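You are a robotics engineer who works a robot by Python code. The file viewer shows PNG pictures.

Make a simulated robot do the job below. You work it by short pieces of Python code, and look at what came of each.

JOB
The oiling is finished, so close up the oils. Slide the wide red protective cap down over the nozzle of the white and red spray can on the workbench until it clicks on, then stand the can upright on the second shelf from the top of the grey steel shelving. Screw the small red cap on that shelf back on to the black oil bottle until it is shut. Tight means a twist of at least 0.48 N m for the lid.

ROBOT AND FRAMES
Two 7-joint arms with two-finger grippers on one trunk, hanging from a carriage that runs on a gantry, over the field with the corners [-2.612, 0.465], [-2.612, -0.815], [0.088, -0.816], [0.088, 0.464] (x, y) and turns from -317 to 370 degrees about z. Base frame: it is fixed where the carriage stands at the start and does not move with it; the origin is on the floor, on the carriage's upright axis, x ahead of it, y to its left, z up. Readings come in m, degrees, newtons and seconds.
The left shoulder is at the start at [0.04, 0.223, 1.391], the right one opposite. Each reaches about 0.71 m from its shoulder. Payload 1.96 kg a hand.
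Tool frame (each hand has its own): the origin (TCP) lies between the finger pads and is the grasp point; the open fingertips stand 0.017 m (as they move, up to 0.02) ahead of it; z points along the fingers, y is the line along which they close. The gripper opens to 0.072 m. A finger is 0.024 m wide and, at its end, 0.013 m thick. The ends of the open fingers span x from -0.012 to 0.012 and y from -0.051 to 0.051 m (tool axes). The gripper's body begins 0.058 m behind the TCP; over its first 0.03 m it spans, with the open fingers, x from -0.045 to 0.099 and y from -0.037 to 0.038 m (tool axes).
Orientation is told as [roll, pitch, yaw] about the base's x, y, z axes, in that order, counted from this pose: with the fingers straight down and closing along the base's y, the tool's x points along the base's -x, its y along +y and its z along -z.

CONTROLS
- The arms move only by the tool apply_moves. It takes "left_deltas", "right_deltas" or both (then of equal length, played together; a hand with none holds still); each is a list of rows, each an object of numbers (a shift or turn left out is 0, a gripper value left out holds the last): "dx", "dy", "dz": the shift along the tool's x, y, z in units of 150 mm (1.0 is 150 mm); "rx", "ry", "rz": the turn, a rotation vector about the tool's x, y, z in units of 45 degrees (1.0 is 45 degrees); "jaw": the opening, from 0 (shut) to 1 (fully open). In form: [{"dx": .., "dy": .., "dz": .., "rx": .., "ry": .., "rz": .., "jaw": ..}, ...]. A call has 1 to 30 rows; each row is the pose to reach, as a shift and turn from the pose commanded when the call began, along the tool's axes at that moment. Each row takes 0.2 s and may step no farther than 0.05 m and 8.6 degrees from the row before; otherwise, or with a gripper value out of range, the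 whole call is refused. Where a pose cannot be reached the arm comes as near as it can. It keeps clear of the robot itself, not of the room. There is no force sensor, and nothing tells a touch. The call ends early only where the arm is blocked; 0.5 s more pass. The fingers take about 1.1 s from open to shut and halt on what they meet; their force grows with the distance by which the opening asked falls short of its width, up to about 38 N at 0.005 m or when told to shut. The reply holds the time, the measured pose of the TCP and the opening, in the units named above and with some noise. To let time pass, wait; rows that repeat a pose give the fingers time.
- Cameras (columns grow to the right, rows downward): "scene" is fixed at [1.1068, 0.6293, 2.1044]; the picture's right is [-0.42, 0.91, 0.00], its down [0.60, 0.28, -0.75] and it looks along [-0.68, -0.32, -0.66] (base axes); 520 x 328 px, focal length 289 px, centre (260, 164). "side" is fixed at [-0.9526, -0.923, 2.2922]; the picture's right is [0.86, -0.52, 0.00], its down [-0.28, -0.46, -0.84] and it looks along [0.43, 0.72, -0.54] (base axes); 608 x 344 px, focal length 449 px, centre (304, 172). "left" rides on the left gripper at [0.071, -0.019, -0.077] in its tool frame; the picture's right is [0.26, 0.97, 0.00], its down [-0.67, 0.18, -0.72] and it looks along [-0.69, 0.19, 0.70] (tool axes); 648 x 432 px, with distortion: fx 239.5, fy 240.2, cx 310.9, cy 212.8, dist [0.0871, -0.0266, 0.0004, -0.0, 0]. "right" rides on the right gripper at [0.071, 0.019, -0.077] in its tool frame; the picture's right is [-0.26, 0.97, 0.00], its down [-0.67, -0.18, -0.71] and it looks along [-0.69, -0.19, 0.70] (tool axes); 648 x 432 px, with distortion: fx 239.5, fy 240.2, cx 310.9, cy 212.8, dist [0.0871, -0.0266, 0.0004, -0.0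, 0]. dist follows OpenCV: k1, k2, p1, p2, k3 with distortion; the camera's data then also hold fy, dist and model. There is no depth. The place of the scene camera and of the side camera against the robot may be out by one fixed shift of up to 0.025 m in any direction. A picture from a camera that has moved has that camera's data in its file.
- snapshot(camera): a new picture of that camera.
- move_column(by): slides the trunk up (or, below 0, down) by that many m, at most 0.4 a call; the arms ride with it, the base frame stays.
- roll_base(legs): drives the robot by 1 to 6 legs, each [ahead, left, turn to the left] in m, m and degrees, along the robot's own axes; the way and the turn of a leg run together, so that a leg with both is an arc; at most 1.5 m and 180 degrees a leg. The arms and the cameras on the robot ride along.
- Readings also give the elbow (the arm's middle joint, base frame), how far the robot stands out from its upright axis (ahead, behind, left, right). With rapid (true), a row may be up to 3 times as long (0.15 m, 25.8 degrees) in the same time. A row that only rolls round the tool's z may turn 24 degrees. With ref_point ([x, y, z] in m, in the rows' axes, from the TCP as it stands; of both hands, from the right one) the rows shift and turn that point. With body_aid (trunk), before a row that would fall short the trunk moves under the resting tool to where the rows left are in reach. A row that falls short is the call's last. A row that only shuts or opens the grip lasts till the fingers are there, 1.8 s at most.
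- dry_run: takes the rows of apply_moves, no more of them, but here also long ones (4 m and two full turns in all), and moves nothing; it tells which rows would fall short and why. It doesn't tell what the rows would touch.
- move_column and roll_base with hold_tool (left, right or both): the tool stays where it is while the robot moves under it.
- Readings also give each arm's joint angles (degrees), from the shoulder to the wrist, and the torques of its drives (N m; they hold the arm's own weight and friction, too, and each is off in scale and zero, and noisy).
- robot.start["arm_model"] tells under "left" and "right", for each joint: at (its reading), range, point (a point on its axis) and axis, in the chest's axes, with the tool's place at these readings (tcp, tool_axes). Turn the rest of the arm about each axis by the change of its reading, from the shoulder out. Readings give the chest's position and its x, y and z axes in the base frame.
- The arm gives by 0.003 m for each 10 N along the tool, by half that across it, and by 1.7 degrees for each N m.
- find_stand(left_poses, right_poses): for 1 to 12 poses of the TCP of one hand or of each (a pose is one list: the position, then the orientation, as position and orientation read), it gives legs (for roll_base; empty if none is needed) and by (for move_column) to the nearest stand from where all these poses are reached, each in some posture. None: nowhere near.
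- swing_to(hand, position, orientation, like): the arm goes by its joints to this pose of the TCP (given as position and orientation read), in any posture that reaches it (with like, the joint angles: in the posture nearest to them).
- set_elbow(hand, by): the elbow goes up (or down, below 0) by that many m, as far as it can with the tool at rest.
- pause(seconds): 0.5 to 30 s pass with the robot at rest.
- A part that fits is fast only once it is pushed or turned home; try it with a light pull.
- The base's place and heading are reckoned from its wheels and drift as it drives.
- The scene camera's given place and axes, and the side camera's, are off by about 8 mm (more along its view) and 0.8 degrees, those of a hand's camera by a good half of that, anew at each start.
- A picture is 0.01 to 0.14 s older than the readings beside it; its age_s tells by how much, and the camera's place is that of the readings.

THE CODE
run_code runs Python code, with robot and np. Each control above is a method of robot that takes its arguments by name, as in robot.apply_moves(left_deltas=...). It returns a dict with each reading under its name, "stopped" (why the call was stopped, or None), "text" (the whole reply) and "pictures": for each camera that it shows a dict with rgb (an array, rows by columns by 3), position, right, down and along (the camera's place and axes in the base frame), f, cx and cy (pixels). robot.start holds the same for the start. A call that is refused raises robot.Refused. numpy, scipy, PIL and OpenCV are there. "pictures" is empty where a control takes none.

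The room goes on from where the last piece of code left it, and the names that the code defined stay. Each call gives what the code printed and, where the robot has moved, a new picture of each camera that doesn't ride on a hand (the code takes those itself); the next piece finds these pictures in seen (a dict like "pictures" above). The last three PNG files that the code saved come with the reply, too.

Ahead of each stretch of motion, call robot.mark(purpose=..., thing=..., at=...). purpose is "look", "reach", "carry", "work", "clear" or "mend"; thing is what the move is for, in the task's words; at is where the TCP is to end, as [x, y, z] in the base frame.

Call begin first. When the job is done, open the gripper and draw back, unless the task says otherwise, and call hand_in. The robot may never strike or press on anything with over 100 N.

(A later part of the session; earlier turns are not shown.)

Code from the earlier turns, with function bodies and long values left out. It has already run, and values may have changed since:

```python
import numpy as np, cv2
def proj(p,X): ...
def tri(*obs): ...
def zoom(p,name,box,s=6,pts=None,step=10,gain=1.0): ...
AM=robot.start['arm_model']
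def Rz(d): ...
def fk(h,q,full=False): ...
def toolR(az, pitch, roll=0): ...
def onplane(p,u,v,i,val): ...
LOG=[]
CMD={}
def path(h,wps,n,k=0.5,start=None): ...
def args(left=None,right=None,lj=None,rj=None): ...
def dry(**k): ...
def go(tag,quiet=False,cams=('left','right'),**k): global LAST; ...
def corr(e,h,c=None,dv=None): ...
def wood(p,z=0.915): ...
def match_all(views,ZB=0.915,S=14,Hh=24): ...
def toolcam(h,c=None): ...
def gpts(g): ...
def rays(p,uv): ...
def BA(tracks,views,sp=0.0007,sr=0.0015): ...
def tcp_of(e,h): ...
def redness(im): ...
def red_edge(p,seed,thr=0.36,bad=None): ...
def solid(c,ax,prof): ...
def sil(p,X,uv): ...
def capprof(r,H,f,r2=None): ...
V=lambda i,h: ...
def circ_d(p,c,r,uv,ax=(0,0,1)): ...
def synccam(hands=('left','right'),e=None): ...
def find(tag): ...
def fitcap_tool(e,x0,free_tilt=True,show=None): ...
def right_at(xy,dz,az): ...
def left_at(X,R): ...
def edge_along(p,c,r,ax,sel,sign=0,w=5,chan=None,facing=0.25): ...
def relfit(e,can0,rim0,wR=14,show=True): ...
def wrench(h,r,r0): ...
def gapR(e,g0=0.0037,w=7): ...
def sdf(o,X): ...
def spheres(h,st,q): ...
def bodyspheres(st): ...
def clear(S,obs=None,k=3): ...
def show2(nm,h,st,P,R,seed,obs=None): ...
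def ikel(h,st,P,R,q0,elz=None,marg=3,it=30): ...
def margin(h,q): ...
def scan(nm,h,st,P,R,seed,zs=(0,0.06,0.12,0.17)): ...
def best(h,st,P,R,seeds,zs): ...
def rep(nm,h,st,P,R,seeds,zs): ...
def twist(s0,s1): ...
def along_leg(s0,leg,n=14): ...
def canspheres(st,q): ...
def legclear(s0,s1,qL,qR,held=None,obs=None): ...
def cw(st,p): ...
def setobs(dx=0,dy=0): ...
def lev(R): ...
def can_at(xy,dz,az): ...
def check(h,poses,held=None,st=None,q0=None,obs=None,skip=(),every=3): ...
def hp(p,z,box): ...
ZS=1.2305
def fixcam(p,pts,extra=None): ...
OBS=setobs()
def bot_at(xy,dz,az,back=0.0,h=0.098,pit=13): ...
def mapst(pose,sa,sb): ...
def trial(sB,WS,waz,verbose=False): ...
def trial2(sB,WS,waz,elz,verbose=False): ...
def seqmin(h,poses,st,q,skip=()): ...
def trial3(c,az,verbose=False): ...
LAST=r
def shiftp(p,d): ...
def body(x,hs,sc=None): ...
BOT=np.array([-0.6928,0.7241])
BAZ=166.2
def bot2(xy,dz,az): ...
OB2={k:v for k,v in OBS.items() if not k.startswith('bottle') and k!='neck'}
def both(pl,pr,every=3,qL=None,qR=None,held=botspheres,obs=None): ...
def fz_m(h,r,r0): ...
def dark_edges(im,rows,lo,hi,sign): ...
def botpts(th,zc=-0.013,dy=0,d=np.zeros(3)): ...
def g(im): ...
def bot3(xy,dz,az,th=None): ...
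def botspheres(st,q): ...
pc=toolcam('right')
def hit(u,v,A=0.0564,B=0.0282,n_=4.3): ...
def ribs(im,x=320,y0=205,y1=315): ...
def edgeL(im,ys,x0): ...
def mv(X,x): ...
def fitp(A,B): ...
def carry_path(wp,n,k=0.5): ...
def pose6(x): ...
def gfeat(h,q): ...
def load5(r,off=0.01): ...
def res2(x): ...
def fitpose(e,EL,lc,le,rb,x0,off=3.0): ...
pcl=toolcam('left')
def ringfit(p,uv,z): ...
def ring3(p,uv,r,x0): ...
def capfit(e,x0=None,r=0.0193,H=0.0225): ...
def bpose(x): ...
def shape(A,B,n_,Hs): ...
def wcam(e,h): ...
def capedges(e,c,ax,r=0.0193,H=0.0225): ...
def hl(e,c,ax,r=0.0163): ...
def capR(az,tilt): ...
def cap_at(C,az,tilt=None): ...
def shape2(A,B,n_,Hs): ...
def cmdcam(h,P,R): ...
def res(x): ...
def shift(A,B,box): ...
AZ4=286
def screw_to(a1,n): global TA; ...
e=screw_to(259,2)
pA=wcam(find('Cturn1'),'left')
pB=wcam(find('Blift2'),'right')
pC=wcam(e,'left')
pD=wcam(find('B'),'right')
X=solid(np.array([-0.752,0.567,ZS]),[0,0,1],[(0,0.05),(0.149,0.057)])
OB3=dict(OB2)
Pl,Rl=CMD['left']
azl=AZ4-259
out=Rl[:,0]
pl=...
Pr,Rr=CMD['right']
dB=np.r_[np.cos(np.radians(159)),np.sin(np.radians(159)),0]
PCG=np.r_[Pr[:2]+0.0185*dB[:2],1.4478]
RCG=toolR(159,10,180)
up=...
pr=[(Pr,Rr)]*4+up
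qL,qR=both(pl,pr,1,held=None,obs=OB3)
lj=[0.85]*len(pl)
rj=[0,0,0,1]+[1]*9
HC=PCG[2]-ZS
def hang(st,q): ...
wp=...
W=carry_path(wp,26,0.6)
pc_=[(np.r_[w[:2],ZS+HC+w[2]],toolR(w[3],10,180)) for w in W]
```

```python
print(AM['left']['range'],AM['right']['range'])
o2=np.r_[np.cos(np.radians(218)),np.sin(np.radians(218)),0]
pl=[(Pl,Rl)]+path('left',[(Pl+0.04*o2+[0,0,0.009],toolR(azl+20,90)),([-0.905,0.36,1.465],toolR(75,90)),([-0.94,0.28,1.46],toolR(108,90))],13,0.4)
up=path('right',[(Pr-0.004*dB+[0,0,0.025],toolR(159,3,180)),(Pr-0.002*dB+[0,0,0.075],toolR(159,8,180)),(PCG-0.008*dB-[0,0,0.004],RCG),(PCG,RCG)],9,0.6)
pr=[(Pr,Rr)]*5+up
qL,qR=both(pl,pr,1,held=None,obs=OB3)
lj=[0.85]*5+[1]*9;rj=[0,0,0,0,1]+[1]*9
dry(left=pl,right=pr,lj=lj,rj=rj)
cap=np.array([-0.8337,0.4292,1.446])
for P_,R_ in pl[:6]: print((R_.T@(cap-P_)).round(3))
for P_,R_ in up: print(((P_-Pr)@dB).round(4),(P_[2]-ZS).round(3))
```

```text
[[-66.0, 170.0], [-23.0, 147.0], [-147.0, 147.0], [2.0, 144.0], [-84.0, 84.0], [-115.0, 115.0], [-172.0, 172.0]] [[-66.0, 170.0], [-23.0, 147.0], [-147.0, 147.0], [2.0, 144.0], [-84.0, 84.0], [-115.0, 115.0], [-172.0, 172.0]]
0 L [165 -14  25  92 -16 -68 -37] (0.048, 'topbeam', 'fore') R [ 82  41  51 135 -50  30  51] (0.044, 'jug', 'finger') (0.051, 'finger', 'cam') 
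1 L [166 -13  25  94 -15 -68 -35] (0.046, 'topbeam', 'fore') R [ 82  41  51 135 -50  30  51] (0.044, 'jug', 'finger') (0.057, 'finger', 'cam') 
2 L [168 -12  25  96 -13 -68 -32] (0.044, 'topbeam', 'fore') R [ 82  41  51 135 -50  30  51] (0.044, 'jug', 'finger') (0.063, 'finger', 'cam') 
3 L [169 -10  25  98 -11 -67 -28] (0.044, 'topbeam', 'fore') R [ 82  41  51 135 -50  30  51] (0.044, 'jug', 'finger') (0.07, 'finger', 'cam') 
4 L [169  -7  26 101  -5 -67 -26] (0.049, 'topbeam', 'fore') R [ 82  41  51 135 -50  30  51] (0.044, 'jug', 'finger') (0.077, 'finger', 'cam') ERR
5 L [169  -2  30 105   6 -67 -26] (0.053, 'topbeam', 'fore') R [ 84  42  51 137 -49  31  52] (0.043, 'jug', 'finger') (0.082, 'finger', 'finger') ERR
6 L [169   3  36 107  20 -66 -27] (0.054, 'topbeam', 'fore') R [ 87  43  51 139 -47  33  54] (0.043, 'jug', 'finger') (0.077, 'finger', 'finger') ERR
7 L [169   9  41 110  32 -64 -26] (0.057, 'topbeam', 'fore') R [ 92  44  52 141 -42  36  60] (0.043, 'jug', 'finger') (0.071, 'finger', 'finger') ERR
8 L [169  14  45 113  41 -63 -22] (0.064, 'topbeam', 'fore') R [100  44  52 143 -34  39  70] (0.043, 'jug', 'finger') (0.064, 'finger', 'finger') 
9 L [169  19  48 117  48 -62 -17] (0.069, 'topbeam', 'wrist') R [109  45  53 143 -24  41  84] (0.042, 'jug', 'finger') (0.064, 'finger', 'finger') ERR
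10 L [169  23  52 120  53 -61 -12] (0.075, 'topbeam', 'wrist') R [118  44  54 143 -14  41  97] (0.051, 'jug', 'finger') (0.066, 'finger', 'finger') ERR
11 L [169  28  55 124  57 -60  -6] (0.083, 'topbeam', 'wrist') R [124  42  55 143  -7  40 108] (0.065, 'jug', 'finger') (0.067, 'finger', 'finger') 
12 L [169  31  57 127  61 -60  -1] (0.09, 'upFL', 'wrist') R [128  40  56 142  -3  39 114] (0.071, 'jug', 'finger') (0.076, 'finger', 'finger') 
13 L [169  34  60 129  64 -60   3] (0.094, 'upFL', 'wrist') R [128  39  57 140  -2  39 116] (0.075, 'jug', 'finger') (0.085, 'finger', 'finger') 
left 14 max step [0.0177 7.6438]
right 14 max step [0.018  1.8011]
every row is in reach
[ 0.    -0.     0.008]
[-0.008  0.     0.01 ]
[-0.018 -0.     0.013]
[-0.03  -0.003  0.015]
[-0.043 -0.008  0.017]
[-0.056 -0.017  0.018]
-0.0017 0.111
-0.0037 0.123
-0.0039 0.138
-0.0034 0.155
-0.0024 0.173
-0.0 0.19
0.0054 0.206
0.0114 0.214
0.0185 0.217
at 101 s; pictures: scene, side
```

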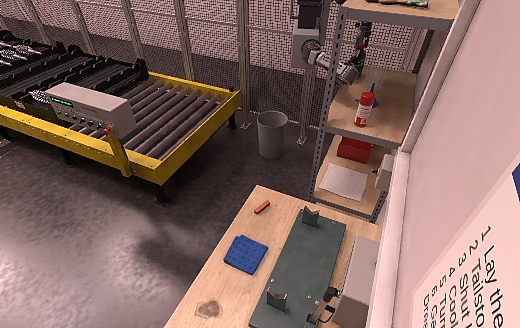

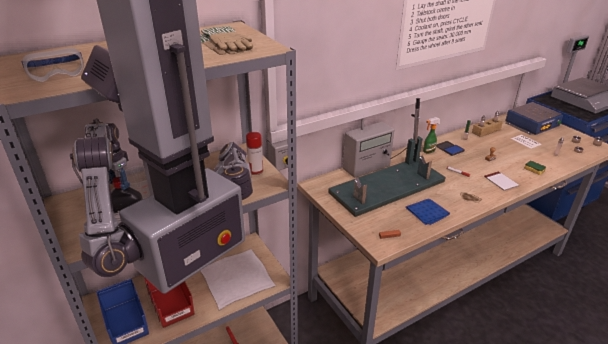

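```python
AZC=166;PIT=7
RCG=toolR(AZC,PIT,180);dC=np.r_[np.cos(np.radians(AZC)),np.sin(np.radians(AZC)),0];vB=np.r_[dB[1],-dB[0],0]
up=path('right',[(Pr-0.003*dB+[0,0,0.03]-0.0005*vB,toolR(160.5,2,180)),(Pr-0.001*dB+[0,0,0.075]-0.001*vB,toolR(164,4,180)),(PCG-0.008*dC-[0,0,0.004],toolR(AZC,6,180)),(PCG,RCG)],9,0.6)
pr=[(Pr,Rr)]*5+up
qL,qR=both(pl,pr,1,held=None,obs=OB3)
txt=robot.dry_run(**args(left=pl,right=pr,lj=lj,rj=rj))['text'];print(txt)
if 'every row is in reach' in txt:
    robot.mark(purpose='clear',thing='small red cap',at=[float(x) for x in pl[-1][0]])
    # left lets go and slides off; right still holds
    e=go('Coff',left=pl,right=pr,lj=lj,rj=rj)
    zoom(e['right'],'a.png',(0,0,648,432),2,step=50,gain=1.6)
    zoom(e['left'],'b.png',(0,0,648,432),2,step=50,gain=1.6)
    X=solid(np.array([0,0,0.])+RCG.T@np.array([0,0,1.4345-1.4478]),RCG.T@np.array([0,0,1.]),[(0,0.0193),(0.0225,0.0185)])
    zoom(e['right'],'c.png',(230,120,400,280),6,step=10,gain=1.6,pts=proj(pc,X))
```

```text
0 L [165 -14  25  92 -16 -68 -37] (0.048, 'topbeam', 'fore') R [ 82  41  51 135 -50  30  51] (0.044, 'jug', 'finger') (0.051, 'finger', 'cam') 
1 L [166 -13  25  94 -15 -68 -35] (0.046, 'topbeam', 'fore') R [ 82  41  51 135 -50  30  51] (0.044, 'jug', 'finger') (0.057, 'finger', 'cam') 
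2 L [168 -12  25  96 -13 -68 -32] (0.044, 'topbeam', 'fore') R [ 82  41  51 135 -50  30  51] (0.044, 'jug', 'finger') (0.063, 'finger', 'cam') 
3 L [169 -10  25  98 -11 -67 -28] (0.044, 'topbeam', 'fore') R [ 82  41  51 135 -50  30  51] (0.044, 'jug', 'finger') (0.07, 'finger', 'cam') 
4 L [169  -7  26 101  -5 -67 -26] (0.049, 'topbeam', 'fore') R [ 82  41  51 135 -50  30  51] (0.044, 'jug', 'finger') (0.077, 'finger', 'cam') ERR
5 L [169  -2  30 105   6 -67 -26] (0.053, 'topbeam', 'fore') R [ 84  42  51 137 -49  30  52] (0.044, 'jug', 'finger') (0.082, 'finger', 'finger') ERR
6 L [169   3  36 107  20 -66 -27] (0.054, 'topbeam', 'fore') R [ 87  43  51 138 -47  31  55] (0.044, 'jug', 'finger') (0.077, 'finger', 'finger') ERR
7 L [169   9  41 110  32 -64 -26] (0.057, 'topbeam', 'fore') R [ 91  44  51 140 -43  32  59] (0.044, 'jug', 'finger') (0.071, 'finger', 'finger') ERR
8 L [169  14  45 113  41 -63 -22] (0.064, 'topbeam', 'fore') R [ 98  45  52 141 -36  32  67] (0.045, 'jug', 'finger') (0.064, 'finger', 'finger') 
9 L [169  19  48 117  48 -62 -17] (0.069, 'topbeam', 'wrist') R [105  46  52 142 -29  32  76] (0.048, 'jug', 'finger') (0.059, 'finger', 'finger') 
10 L [169  23  52 120  53 -61 -12] (0.075, 'topbeam', 'wrist') R [112  47  53 142 -23  31  86] (0.056, 'jug', 'finger') (0.061, 'finger', 'finger') 
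11 L [169  28  55 124  57 -60  -6] (0.083, 'topbeam', 'wrist') R [117  46  54 140 -17  30  94] (0.065, 'jug', 'finger') (0.068, 'finger', 'finger') 
12 L [169  31  57 127  61 -60  -1] (0.09, 'upFL', 'wrist') R [120  45  55 139 -14  29  99] (0.072, 'jug', 'finger') (0.077, 'finger', 'finger') 
13 L [169  34  60 129  64 -60   3] (0.094, 'upFL', 'wrist') R [122  43  56 138 -12  29 103] (0.074, 'jug', 'hand') (0.085, 'finger', 'finger') 
every row is in reach
stopped : None
time : 104.4
left_position : [-0.94, 0.2778, 1.4609]
left_orientation : [-0.3, -0.1, 108.1]
left_finger_gap : 0.0716
left_joint angles : [168.5, 34.9, 60.8, 129.4, 64.6, -60.3, 3.0]
left_joint torques : [7.31, -0.66, 2.19, -3.65, 0.11, 0.1, -0.05]
left_elbow : [-1.0797, 0.0834, 1.6888]
right_position : [-0.8345, 0.4287, 1.4489]
right_orientation : [2.9, 83.2, -11.0]
right_finger_gap : 0.0718
right_joint angles : [121.7, 43.4, 55.9, 137.8, -12.2, 28.6, 101.6]
right_joint torques : [9.6, -1.36, 4.74, -1.38, -1.99, 0.2, -0.01]
right_elbow : [-0.4108, 0.4212, 1.5599]
robot x, y, heading : [-0.7141, 0.0931, 107.1]
chest position : [-0.7142, 0.0949, 1.4663]
left meas-cmd mm [ 0.  -2.2  0.9] deg [ 0.19 -0.25  0.1 ]
right meas-cmd mm [-0.3 -1.   1.1] deg [0.38 0.12 0.12]
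at 104 s; pictures: scene, side, a.png, b.png, c.png
```

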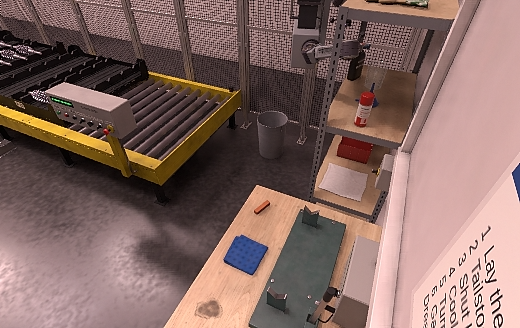

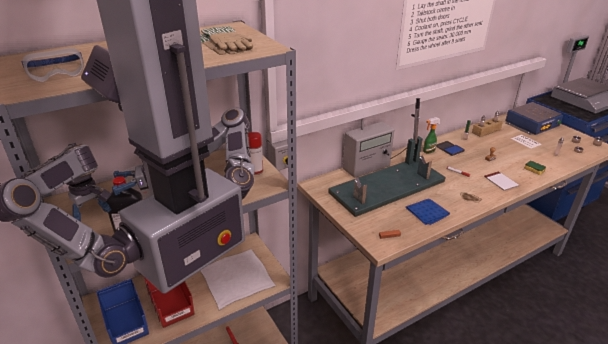

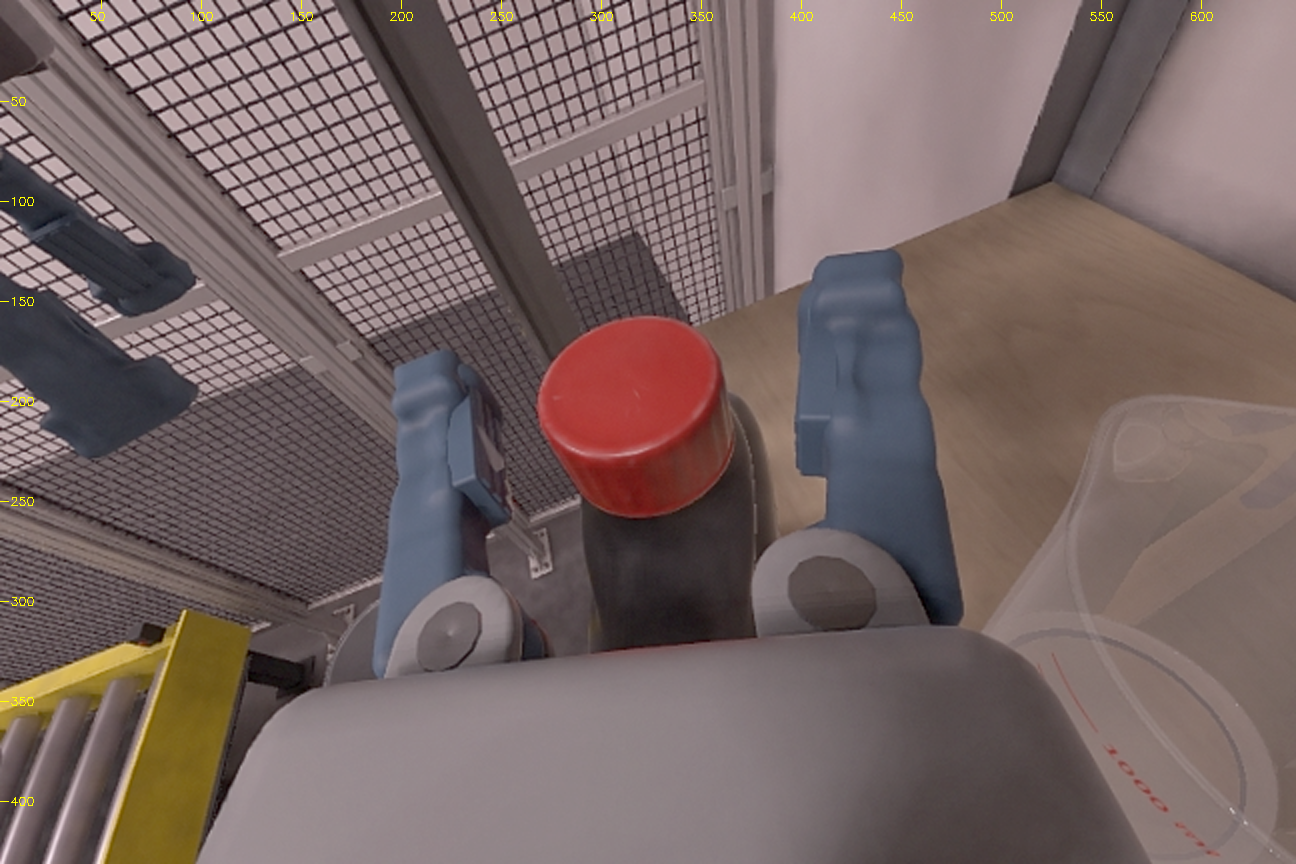

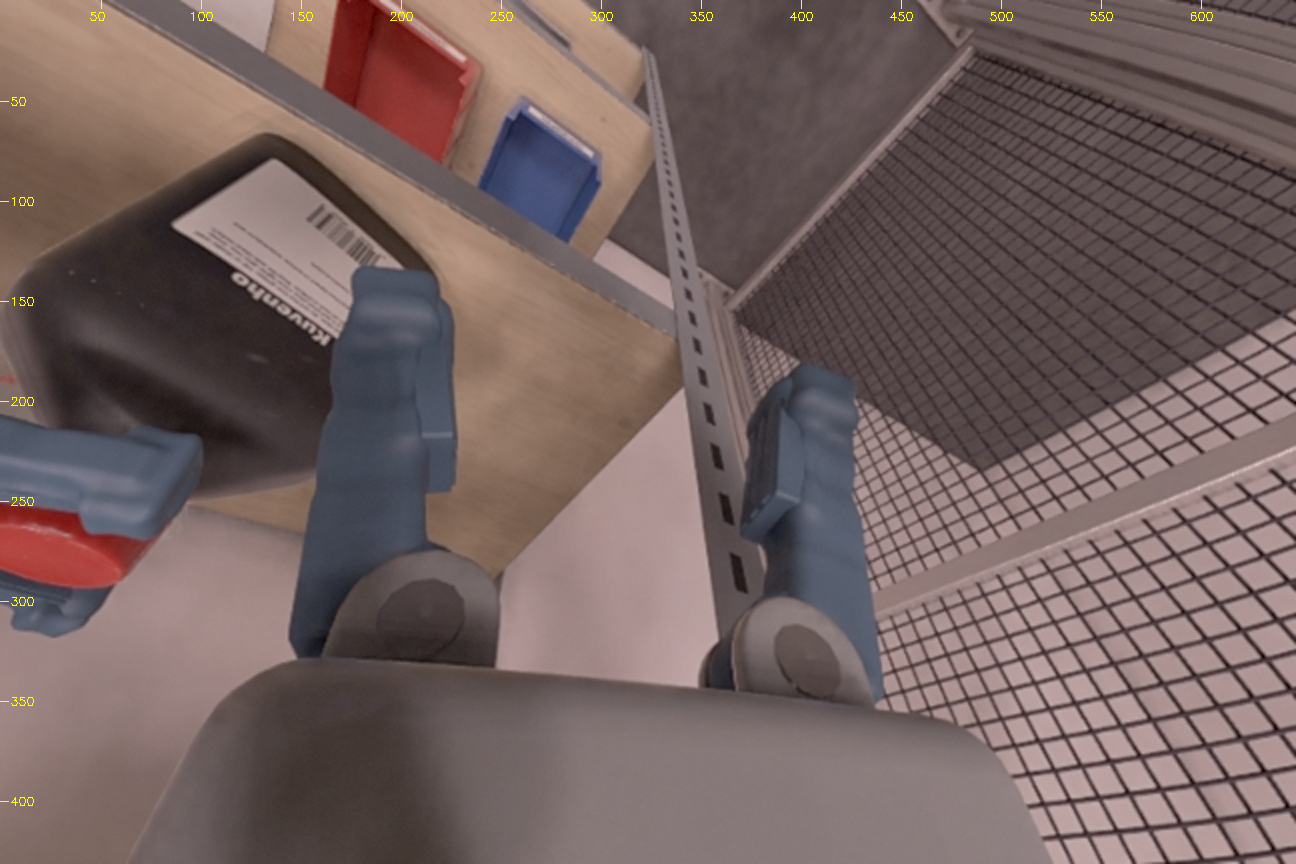

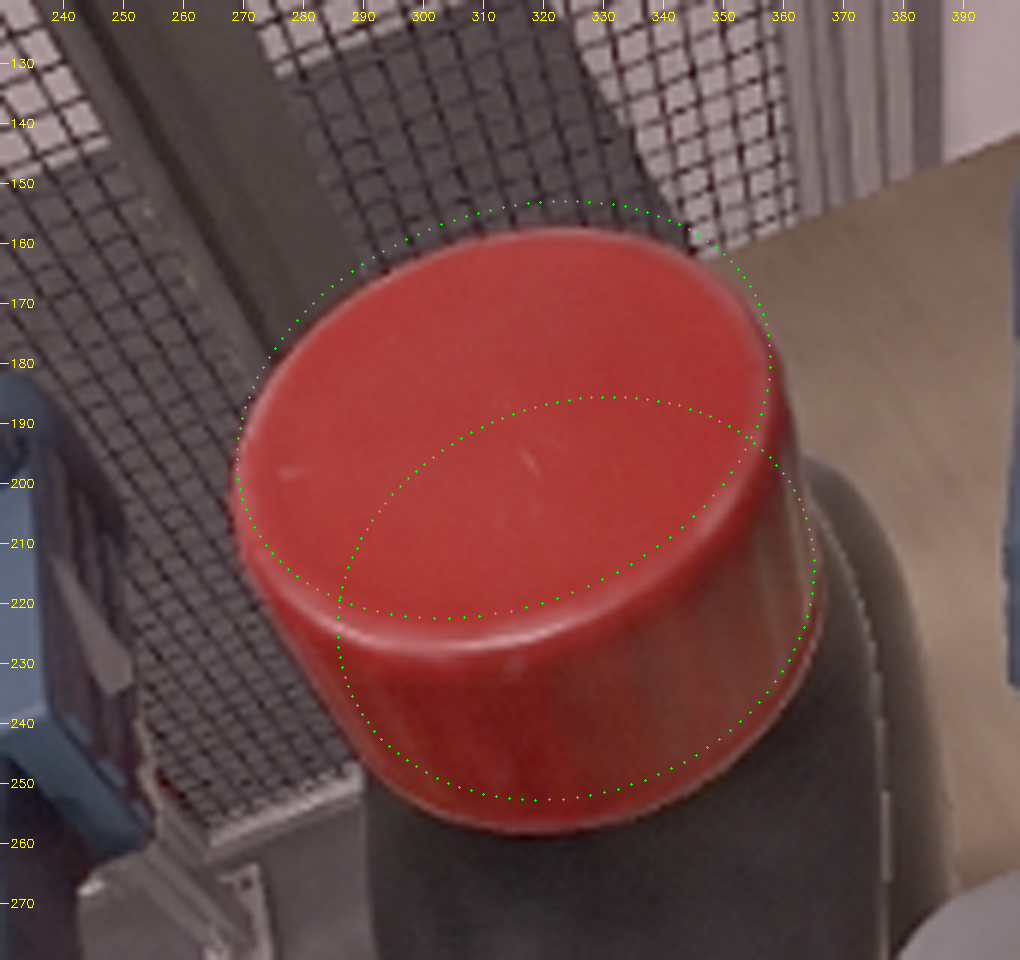

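```python
PG3=PCG-[0,0,0.0012]
robot.mark(purpose='carry',thing='black oil bottle',at=[float(BOT[0]),float(BOT[1]),float(PG3[2])])
pr=[CMD['right']]+[(PG3+[0,0,z],RCG) for z in(0.002,0.008,0.015,0.02)]
e=go('Blift3',right=pr,rj=[0]*5)
print('load',load5(LAST,0))
zoom(e['right'],'a.png',(0,0,648,432),2,step=50,gain=1.6)
pl_=wcam(e,'left')
Xq=np.r_[body(np.r_[-0.834,0.4295,159,0.057,0.0277,4.3],[(0.019,.003),(.024,0),(.171,0)])]
zoom(e['left'],'b.png',(0,20,320,340),4,step=20,gain=1.6,pts=proj(pl_,Xq))
```

```text
stopped : None
time : 106.7
left_position : [-0.9398, 0.2778, 1.4608]
left_orientation : [-0.2, 0.0, 108.1]
left_finger_gap : 0.0716
left_joint angles : [168.5, 34.8, 60.8, 129.3, 64.6, -60.4, 2.9]
left_joint torques : [7.37, -1.16, 2.27, -3.99, 0.02, 0.06, -0.08]
left_elbow : [-1.0797, 0.0834, 1.6888]
right_position : [-0.8335, 0.4287, 1.4661]
right_orientation : [3.3, 83.2, -10.5]
right_finger_gap : 0.0362
right_joint angles : [126.2, 43.8, 57.1, 137.8, -8.3, 27.3, 107.5]
right_joint torques : [11.86, 0.76, 7.26, -3.69, -3.88, 0.5, 0.04]
right_elbow : [-0.4078, 0.4123, 1.5789]
robot x, y, heading : [-0.7141, 0.0931, 107.1]
chest position : [-0.7141, 0.0947, 1.4663]
left meas-cmd mm [ 0.2 -2.2  0.8] deg [ 0.06 -0.19  0.1 ]
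right meas-cmd mm [ 0.7 -1.  -0.5] deg [0.43 0.11 0.22]
load 9.2
at 107 s; pictures: scene, side, a.png, b.png
```

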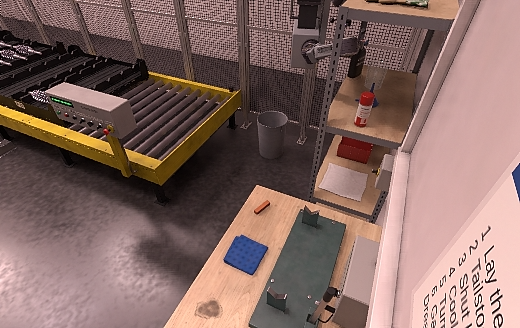

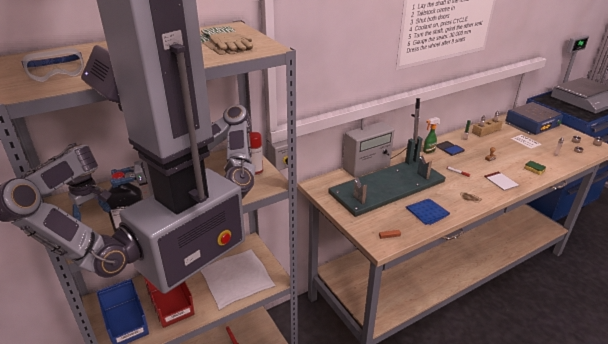

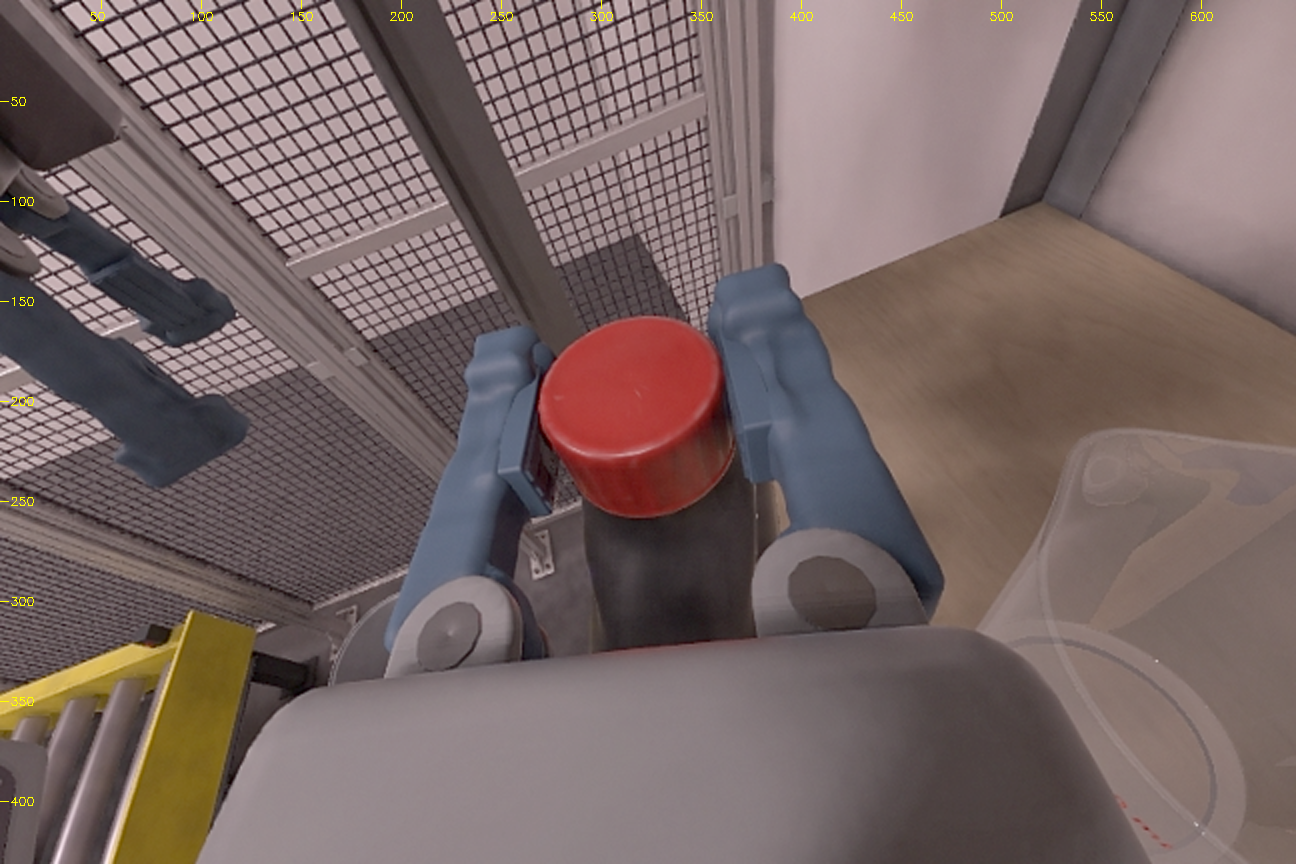

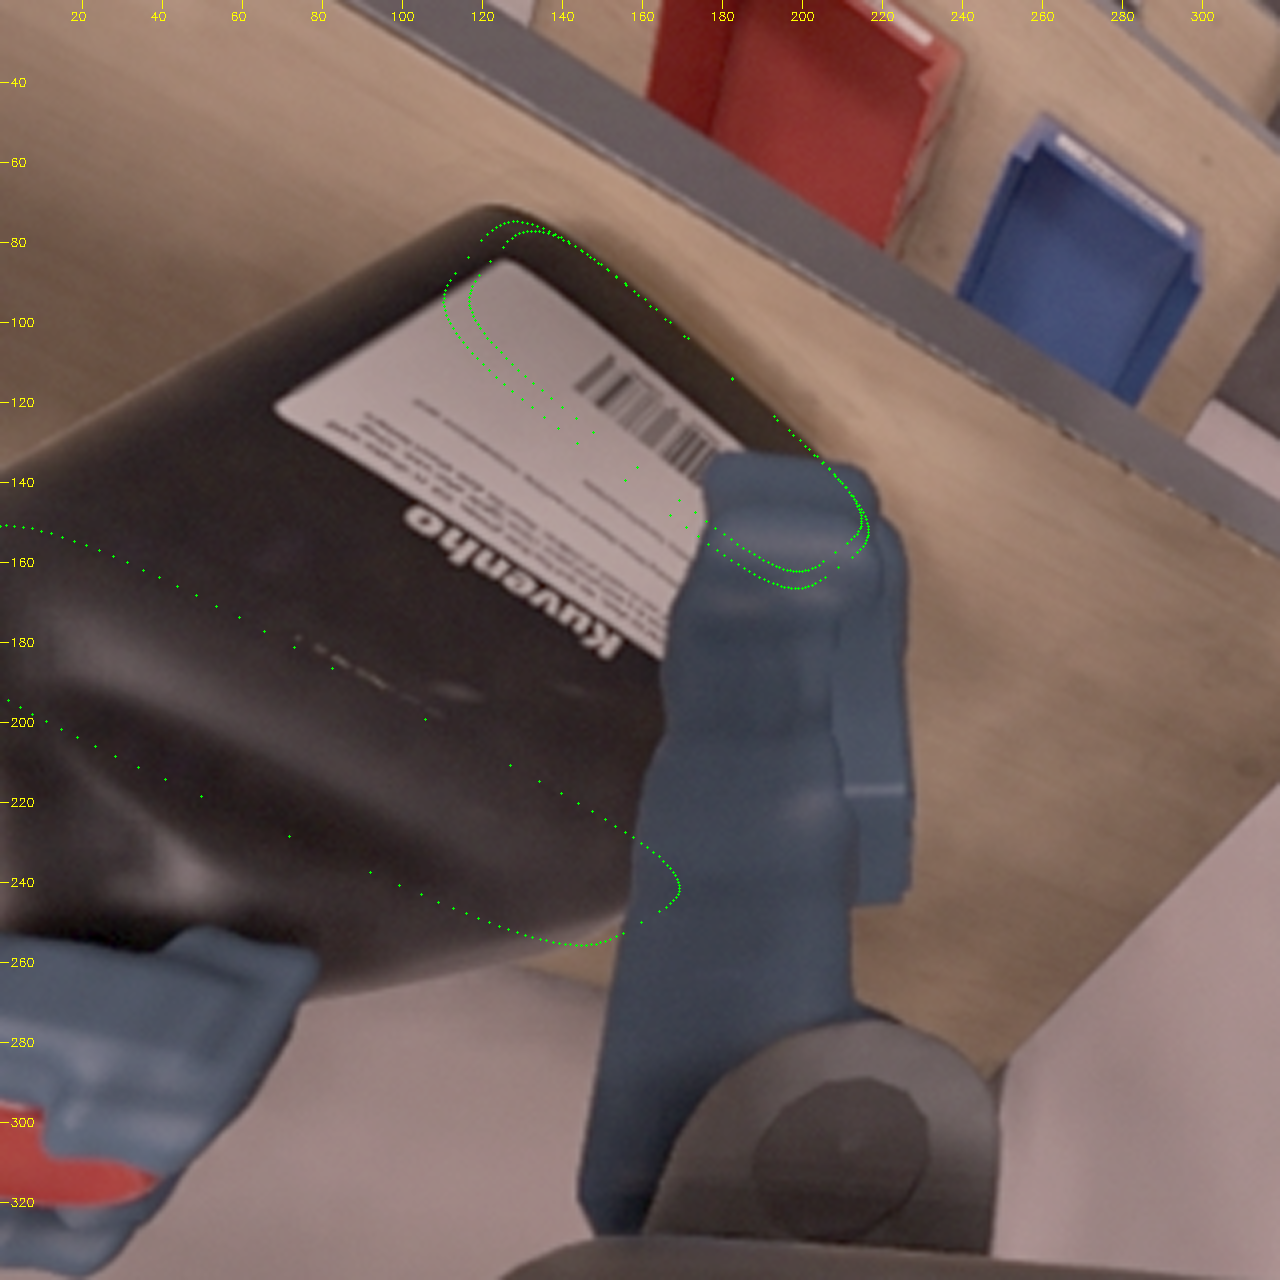

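```python
def hang(st,q):
    P,R=fk('right',q);P=Rz(st[2])@P+[st[0],st[1],st[3]];R=Rz(st[2])@R;d=R[:,2]*[1,1,0];d/=np.linalg.norm(d);d=Rz(-7)@d;c=P-[0,0,HC];v=np.array([d[1],-d[0],0])
    return [(c+d*u+[0,0,z],.029,'held') for u in(-.03,0,.03) for z in(.028,.08,.135)]+[(c+d*u+v*w+[0,0,z],.014,'held') for u in(-.044,.044) for w in(-.013,.013) for z in(.014,.06,.1,.14)]
wp=[[*PCG[:2],0.0188,166,1],[-0.88,0.468,0.027,162,1],[-0.918,0.548,0.028,158,1],[-0.912,0.635,0.028,160,1],[-0.853,0.705,0.028,166,1],[-0.765,0.724,0.027,171,1],[BOT[0]-0.008,BOT[1],0.02,172,1.2],[*BOT,0.007,172,2.2],[*BOT,-0.0015,172,3.5]]
W=carry_path(wp,28,0.7)
pc_=[(np.r_[w[:2],ZS+HC+w[2]],toolR(w[3],PIT,180)) for w in W]
Pp=np.array([CMD['right'][0]]+[p[0] for p in pc_]);print('speed',(np.linalg.norm(np.diff(Pp,axis=0),axis=1)/0.2).round(2),'acc',(np.linalg.norm(np.diff(np.r_[Pp[:1],Pp,Pp[-1:]],2,axis=0),axis=1)/0.04).round(2))
qL,qR=both([CMD['left']]*len(pc_),pc_,2,held=hang,obs=OB3)
dry(right=pc_)
```

```text
speed [0.04 0.05 0.06 0.07 0.08 0.09 0.11 0.12 0.12 0.12 0.14 0.14 0.13 0.15
 0.15 0.13 0.13 0.14 0.13 0.11 0.11 0.08 0.05 0.04 0.03 0.02 0.01 0.01] acc [0.19 0.06 0.06 0.06 0.06 0.08 0.09 0.08 0.13 0.15 0.07 0.03 0.09 0.26
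 0.18 0.22 0.13 0.07 0.1  0.09 0.03 0.13 0.19 0.13 0.09 0.07 0.03 0.02
 0.05]
0 L [168  35  61 129  65 -60   3] (0.094, 'upFL', 'wrist') R [126  42  58 136  -7  28 110] (0.066, 'jug', 'held') (0.087, 'finger', 'finger') 
2 L [168  35  61 129  65 -60   3] (0.094, 'upFL', 'wrist') R [126  37  59 131  -6  29 113] (0.064, 'jug', 'held') (0.094, 'finger', 'finger') 
4 L [168  35  61 129  65 -60   3] (0.094, 'upFL', 'wrist') R [125  32  60 124  -5  29 116] (0.059, 'jug', 'held') (0.106, 'hand', 'finger') 
6 L [168  35  61 129  65 -60   3] (0.094, 'upFL', 'wrist') R [123  27  61 115  -5  27 117] (0.054, 'jug', 'held') (0.129, 'hand', 'finger') 
8 L [168  35  61 129  65 -60   3] (0.094, 'upFL', 'wrist') R [120  23  60 103  -5  21 118] (0.039, 'jugspout', 'held') (0.164, 'hand', 'hand') 
10 L [168  35  61 129  65 -60   3] (0.094, 'upFL', 'wrist') R [116  22  59  90  -8  10 116] (0.031, 'jugspout', 'held') (0.212, 'hand', 'wrist') 
12 L [168  35  61 129  65 -60   3] (0.094, 'upFL', 'wrist') R [112  20  58  74 -12  -4 116] (0.049, 'jugspout', 'held') (0.265, 'hand', 'wrist') 
14 L [168  35  61 129  65 -60   3] (0.094, 'upFL', 'wrist') R [107  21  59  58 -17 -22 116] (0.057, 'jug', 'held') (0.311, 'cam', 'upper') 
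16 L [168  35  61 129  65 -60   3] (0.094, 'upFL', 'wrist') R [103  25  60  50 -21 -36 116] (0.055, 'jug', 'held') (0.312, 'cam', 'upper') 
18 L [168  35  61 129  65 -60   3] (0.094, 'upFL', 'wrist') R [102  30  61  47 -24 -46 116] (0.046, 'wall', 'finger') (0.312, 'cam', 'upper') 
20 L [168  35  61 129  65 -60   3] (0.094, 'upFL', 'wrist') R [102  36  61  49 -26 -51 115] (0.046, 'wall', 'finger') (0.312, 'cam', 'upper') 
22 L [168  35  61 129  65 -60   3] (0.094, 'upFL', 'wrist') R [101  39  62  49 -27 -54 115] (0.046, 'wall', 'finger') (0.312, 'cam', 'upper') 
24 L [168  35  61 129  65 -60   3] (0.094, 'upFL', 'wrist') R [ 99  40  62  49 -28 -54 114] (0.046, 'wall', 'finger') (0.312, 'cam', 'upper') 
26 L [168  35  61 129  65 -60   3] (0.094, 'upFL', 'wrist') R [ 99  40  62  49 -29 -54 114] (0.046, 'wall', 'finger') (0.312, 'cam', 'upper') 
27 L [168  35  61 129  65 -60   3] (0.094, 'upFL', 'wrist') R [ 98  40  62  49 -29 -54 114] (0.046, 'wall', 'finger') (0.312, 'cam', 'upper') 
right 28 max step [0.0306 2.1041]
every row is in reach
at 107 s; pictures: scene, side
```

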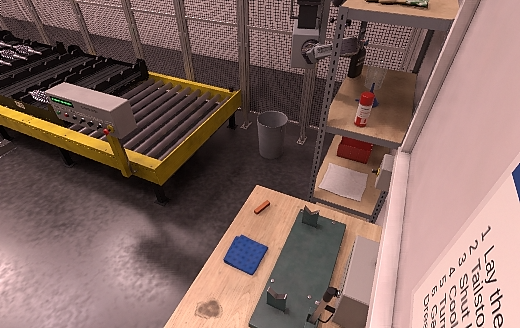

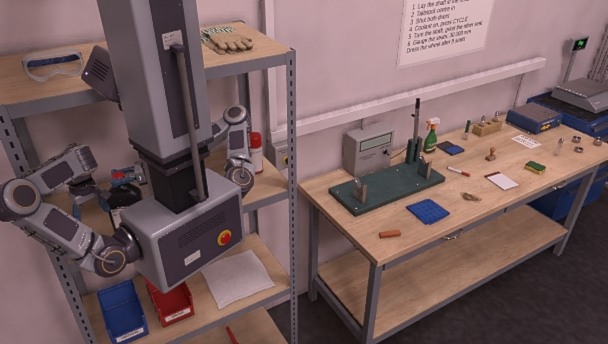

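```python
robot.mark(purpose='carry',thing='black oil bottle',at=[float(x) for x in pc_[-1][0]])
e=go('Bback',right=pc_)
print('load',load5(LAST,0))
pr_=wcam(e,'right')
Xj=solid(np.array([-0.753,0.565,ZS]),[0,0,1],[(0,0.05),(0.149,0.057)])
zoom(e['right'],'a.png',(0,0,648,432),2,step=50,gain=1.6,pts=proj(pr_,Xj))
pl_=wcam(e,'left')
Xq=np.r_[body(np.r_[*BOT,BAZ,0.057,0.0277,4.3],[(0,.003),(.005,0),(.152,0)])]
zoom(e['left'],'b.png',(0,100,320,420),4,step=20,gain=1.6,pts=proj(pl_,np.r_[Xq,Xj]))
```

```text
stopped : None
time : 112.7
left_position : [-0.9399, 0.2777, 1.4607]
left_orientation : [-0.2, 0.0, 108.1]
left_finger_gap : 0.0716
left_joint angles : [168.5, 34.8, 60.8, 129.4, 64.6, -60.4, 3.0]
left_joint torques : [7.05, -1.09, 2.32, -4.12, -0.02, 0.08, -0.06]
left_elbow : [-1.0797, 0.0834, 1.6888]
right_position : [-0.6938, 0.7216, 1.4484]
right_orientation : [1.7, 83.1, -6.4]
right_finger_gap : 0.0362
right_joint angles : [98.9, 40.8, 62.7, 50.8, -26.6, -53.3, 111.9]
right_joint torques : [16.96, -2.0, 6.06, -3.3, -2.24, 0.51, 0.03]
right_elbow : [-0.433, 0.4451, 1.4895]
robot x, y, heading : [-0.7141, 0.093, 107.1]
chest position : [-0.7142, 0.0947, 1.4664]
left meas-cmd mm [ 0.1 -2.3  0.7] deg [ 0.06 -0.19  0.1 ]
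right meas-cmd mm [-1.  -2.5  2.1] deg [ 0.22  0.07 -0.09]
load 4.1
at 113 s; pictures: scene, side, a.png, b.png
```

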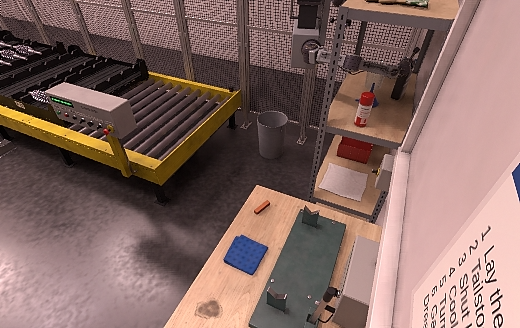

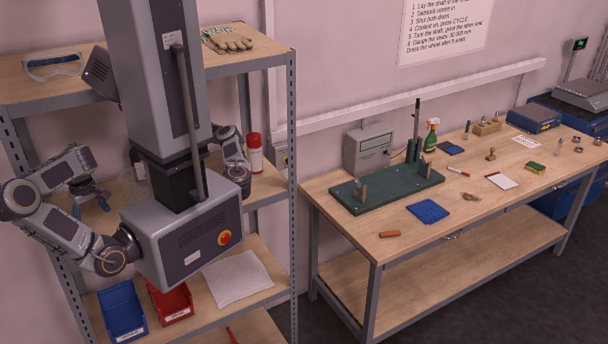

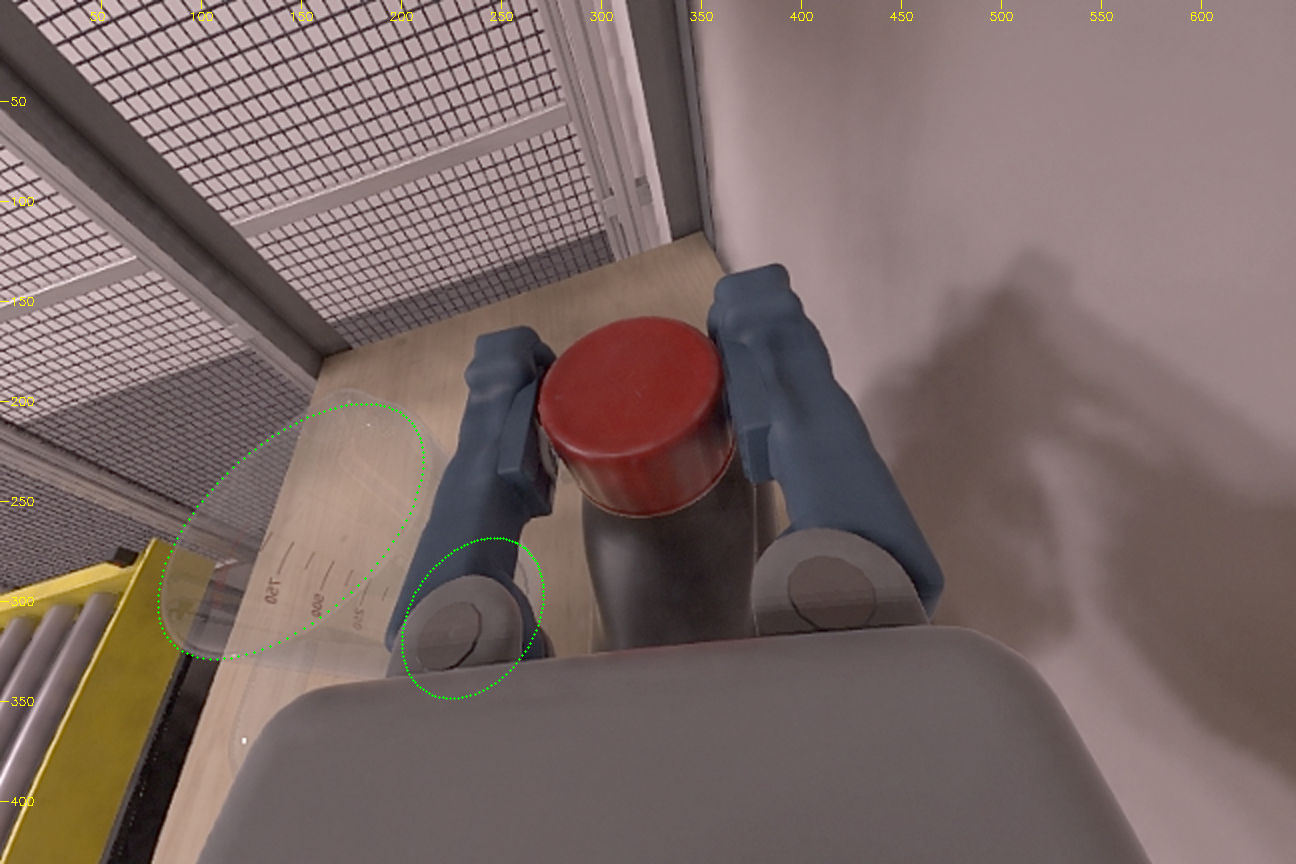

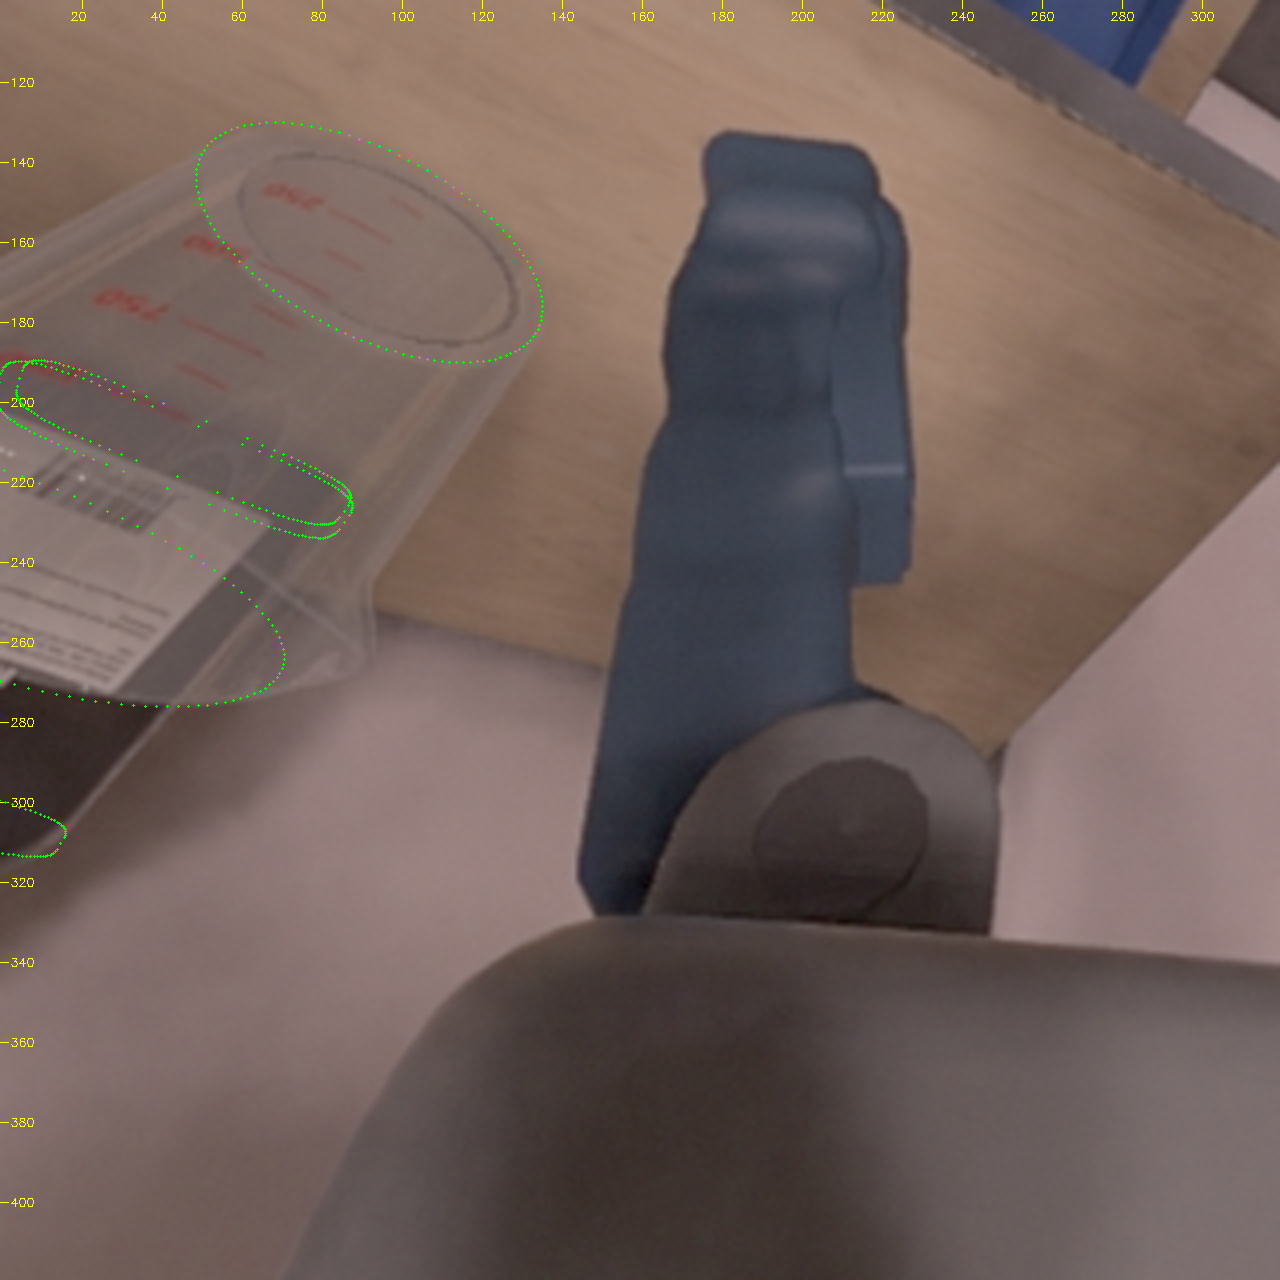

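```python
Pr,Rr=CMD['right'];dR=Rr[:,2]
OB4=dict(OB3)
for k in('bottle','bottleR','bottleL'): OB4[k]=OBS[k]
OB4['neck']=('cyl',np.array(BOT),0.02,ZS,1.458)
pr=[(Pr,Rr)]+path('right',[(Pr-0.035*dR+[0,0,0.016],toolR(171,8,180)),([-0.64,0.675,1.51],toolR(164,9,180)),([-0.64,0.575,1.535],toolR(152,10,180))],10,0.6)
check('right',pr,obs=OB4,every=1)
dry(right=pr,rj=[1]*len(pr))
```

```text
0 [-0.693  0.724  1.446] [ 98.  40.  63.  50. -27. -54. 112.] el [-0.43  0.45  1.48] [(0.01, 'neck', 'finger'), (0.013, 'bottleR', 'hand')] 
1 [-0.681  0.724  1.452] [100.  42.  63.  51. -26. -55. 112.] el [-0.43  0.44  1.49] [(0.009, 'neck', 'finger'), (0.021, 'bottle', 'finger')] 
2 [-0.665  0.721  1.46 ] [102.  45.  61.  53. -26. -55. 113.] el [-0.41  0.44  1.5 ] [(0.013, 'neck', 'finger'), (0.03, 'bottle', 'finger')] 
3 [-0.654  0.716  1.473] [107.  48.  57.  58. -25. -53. 113.] el [-0.4   0.43  1.51] [(0.023, 'neck', 'finger'), (0.045, 'bottle', 'finger')] 
4 [-0.644  0.699  1.493] [118.  53.  49.  70. -22. -47. 112.] el [-0.37  0.41  1.53] [(0.035, 'neck', 'finger'), (0.063, 'bottle', 'finger')] 
5 [-0.64   0.676  1.51 ] [130.  58.  42.  82. -16. -40. 111.] el [-0.35  0.39  1.55] [(0.051, 'neck', 'finger'), (0.056, 'upFR', 'upper')] 
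6 [-0.64   0.653  1.52 ] [140.  62.  38.  93.  -9. -33. 109.] el [-0.33  0.36  1.56] [(0.038, 'upFR', 'upper'), (0.064, 'neck', 'finger')] 
7 [-0.64   0.629  1.527] [149.  66.  35. 102.  -3. -26. 108.] el [-0.32  0.35  1.56] [(0.026, 'upFR', 'upper'), (0.08, 'neck', 'finger')] 
8 [-0.64   0.606  1.532] [156.  70.  33. 110.   4. -20. 108.] el [-0.3   0.33  1.55] [(0.02, 'upFR', 'upper'), (0.096, 'neck', 'finger')] 
9 [-0.64   0.588  1.535] [162.  73.  32. 116.   9. -16. 108.] el [-0.29  0.32  1.55] [(0.02, 'upFR', 'upper'), (0.101, 'topbeam', 'cam')] 
10 [-0.64   0.575  1.535] [165.  75.  32. 120.  13. -13. 109.] el [-0.29  0.31  1.54] [(0.02, 'upFR', 'upper'), (0.101, 'topbeam', 'cam')] 
right 11 max step [0.029  3.2172]
every row is in reach
at 113 s; pictures: scene, side
```

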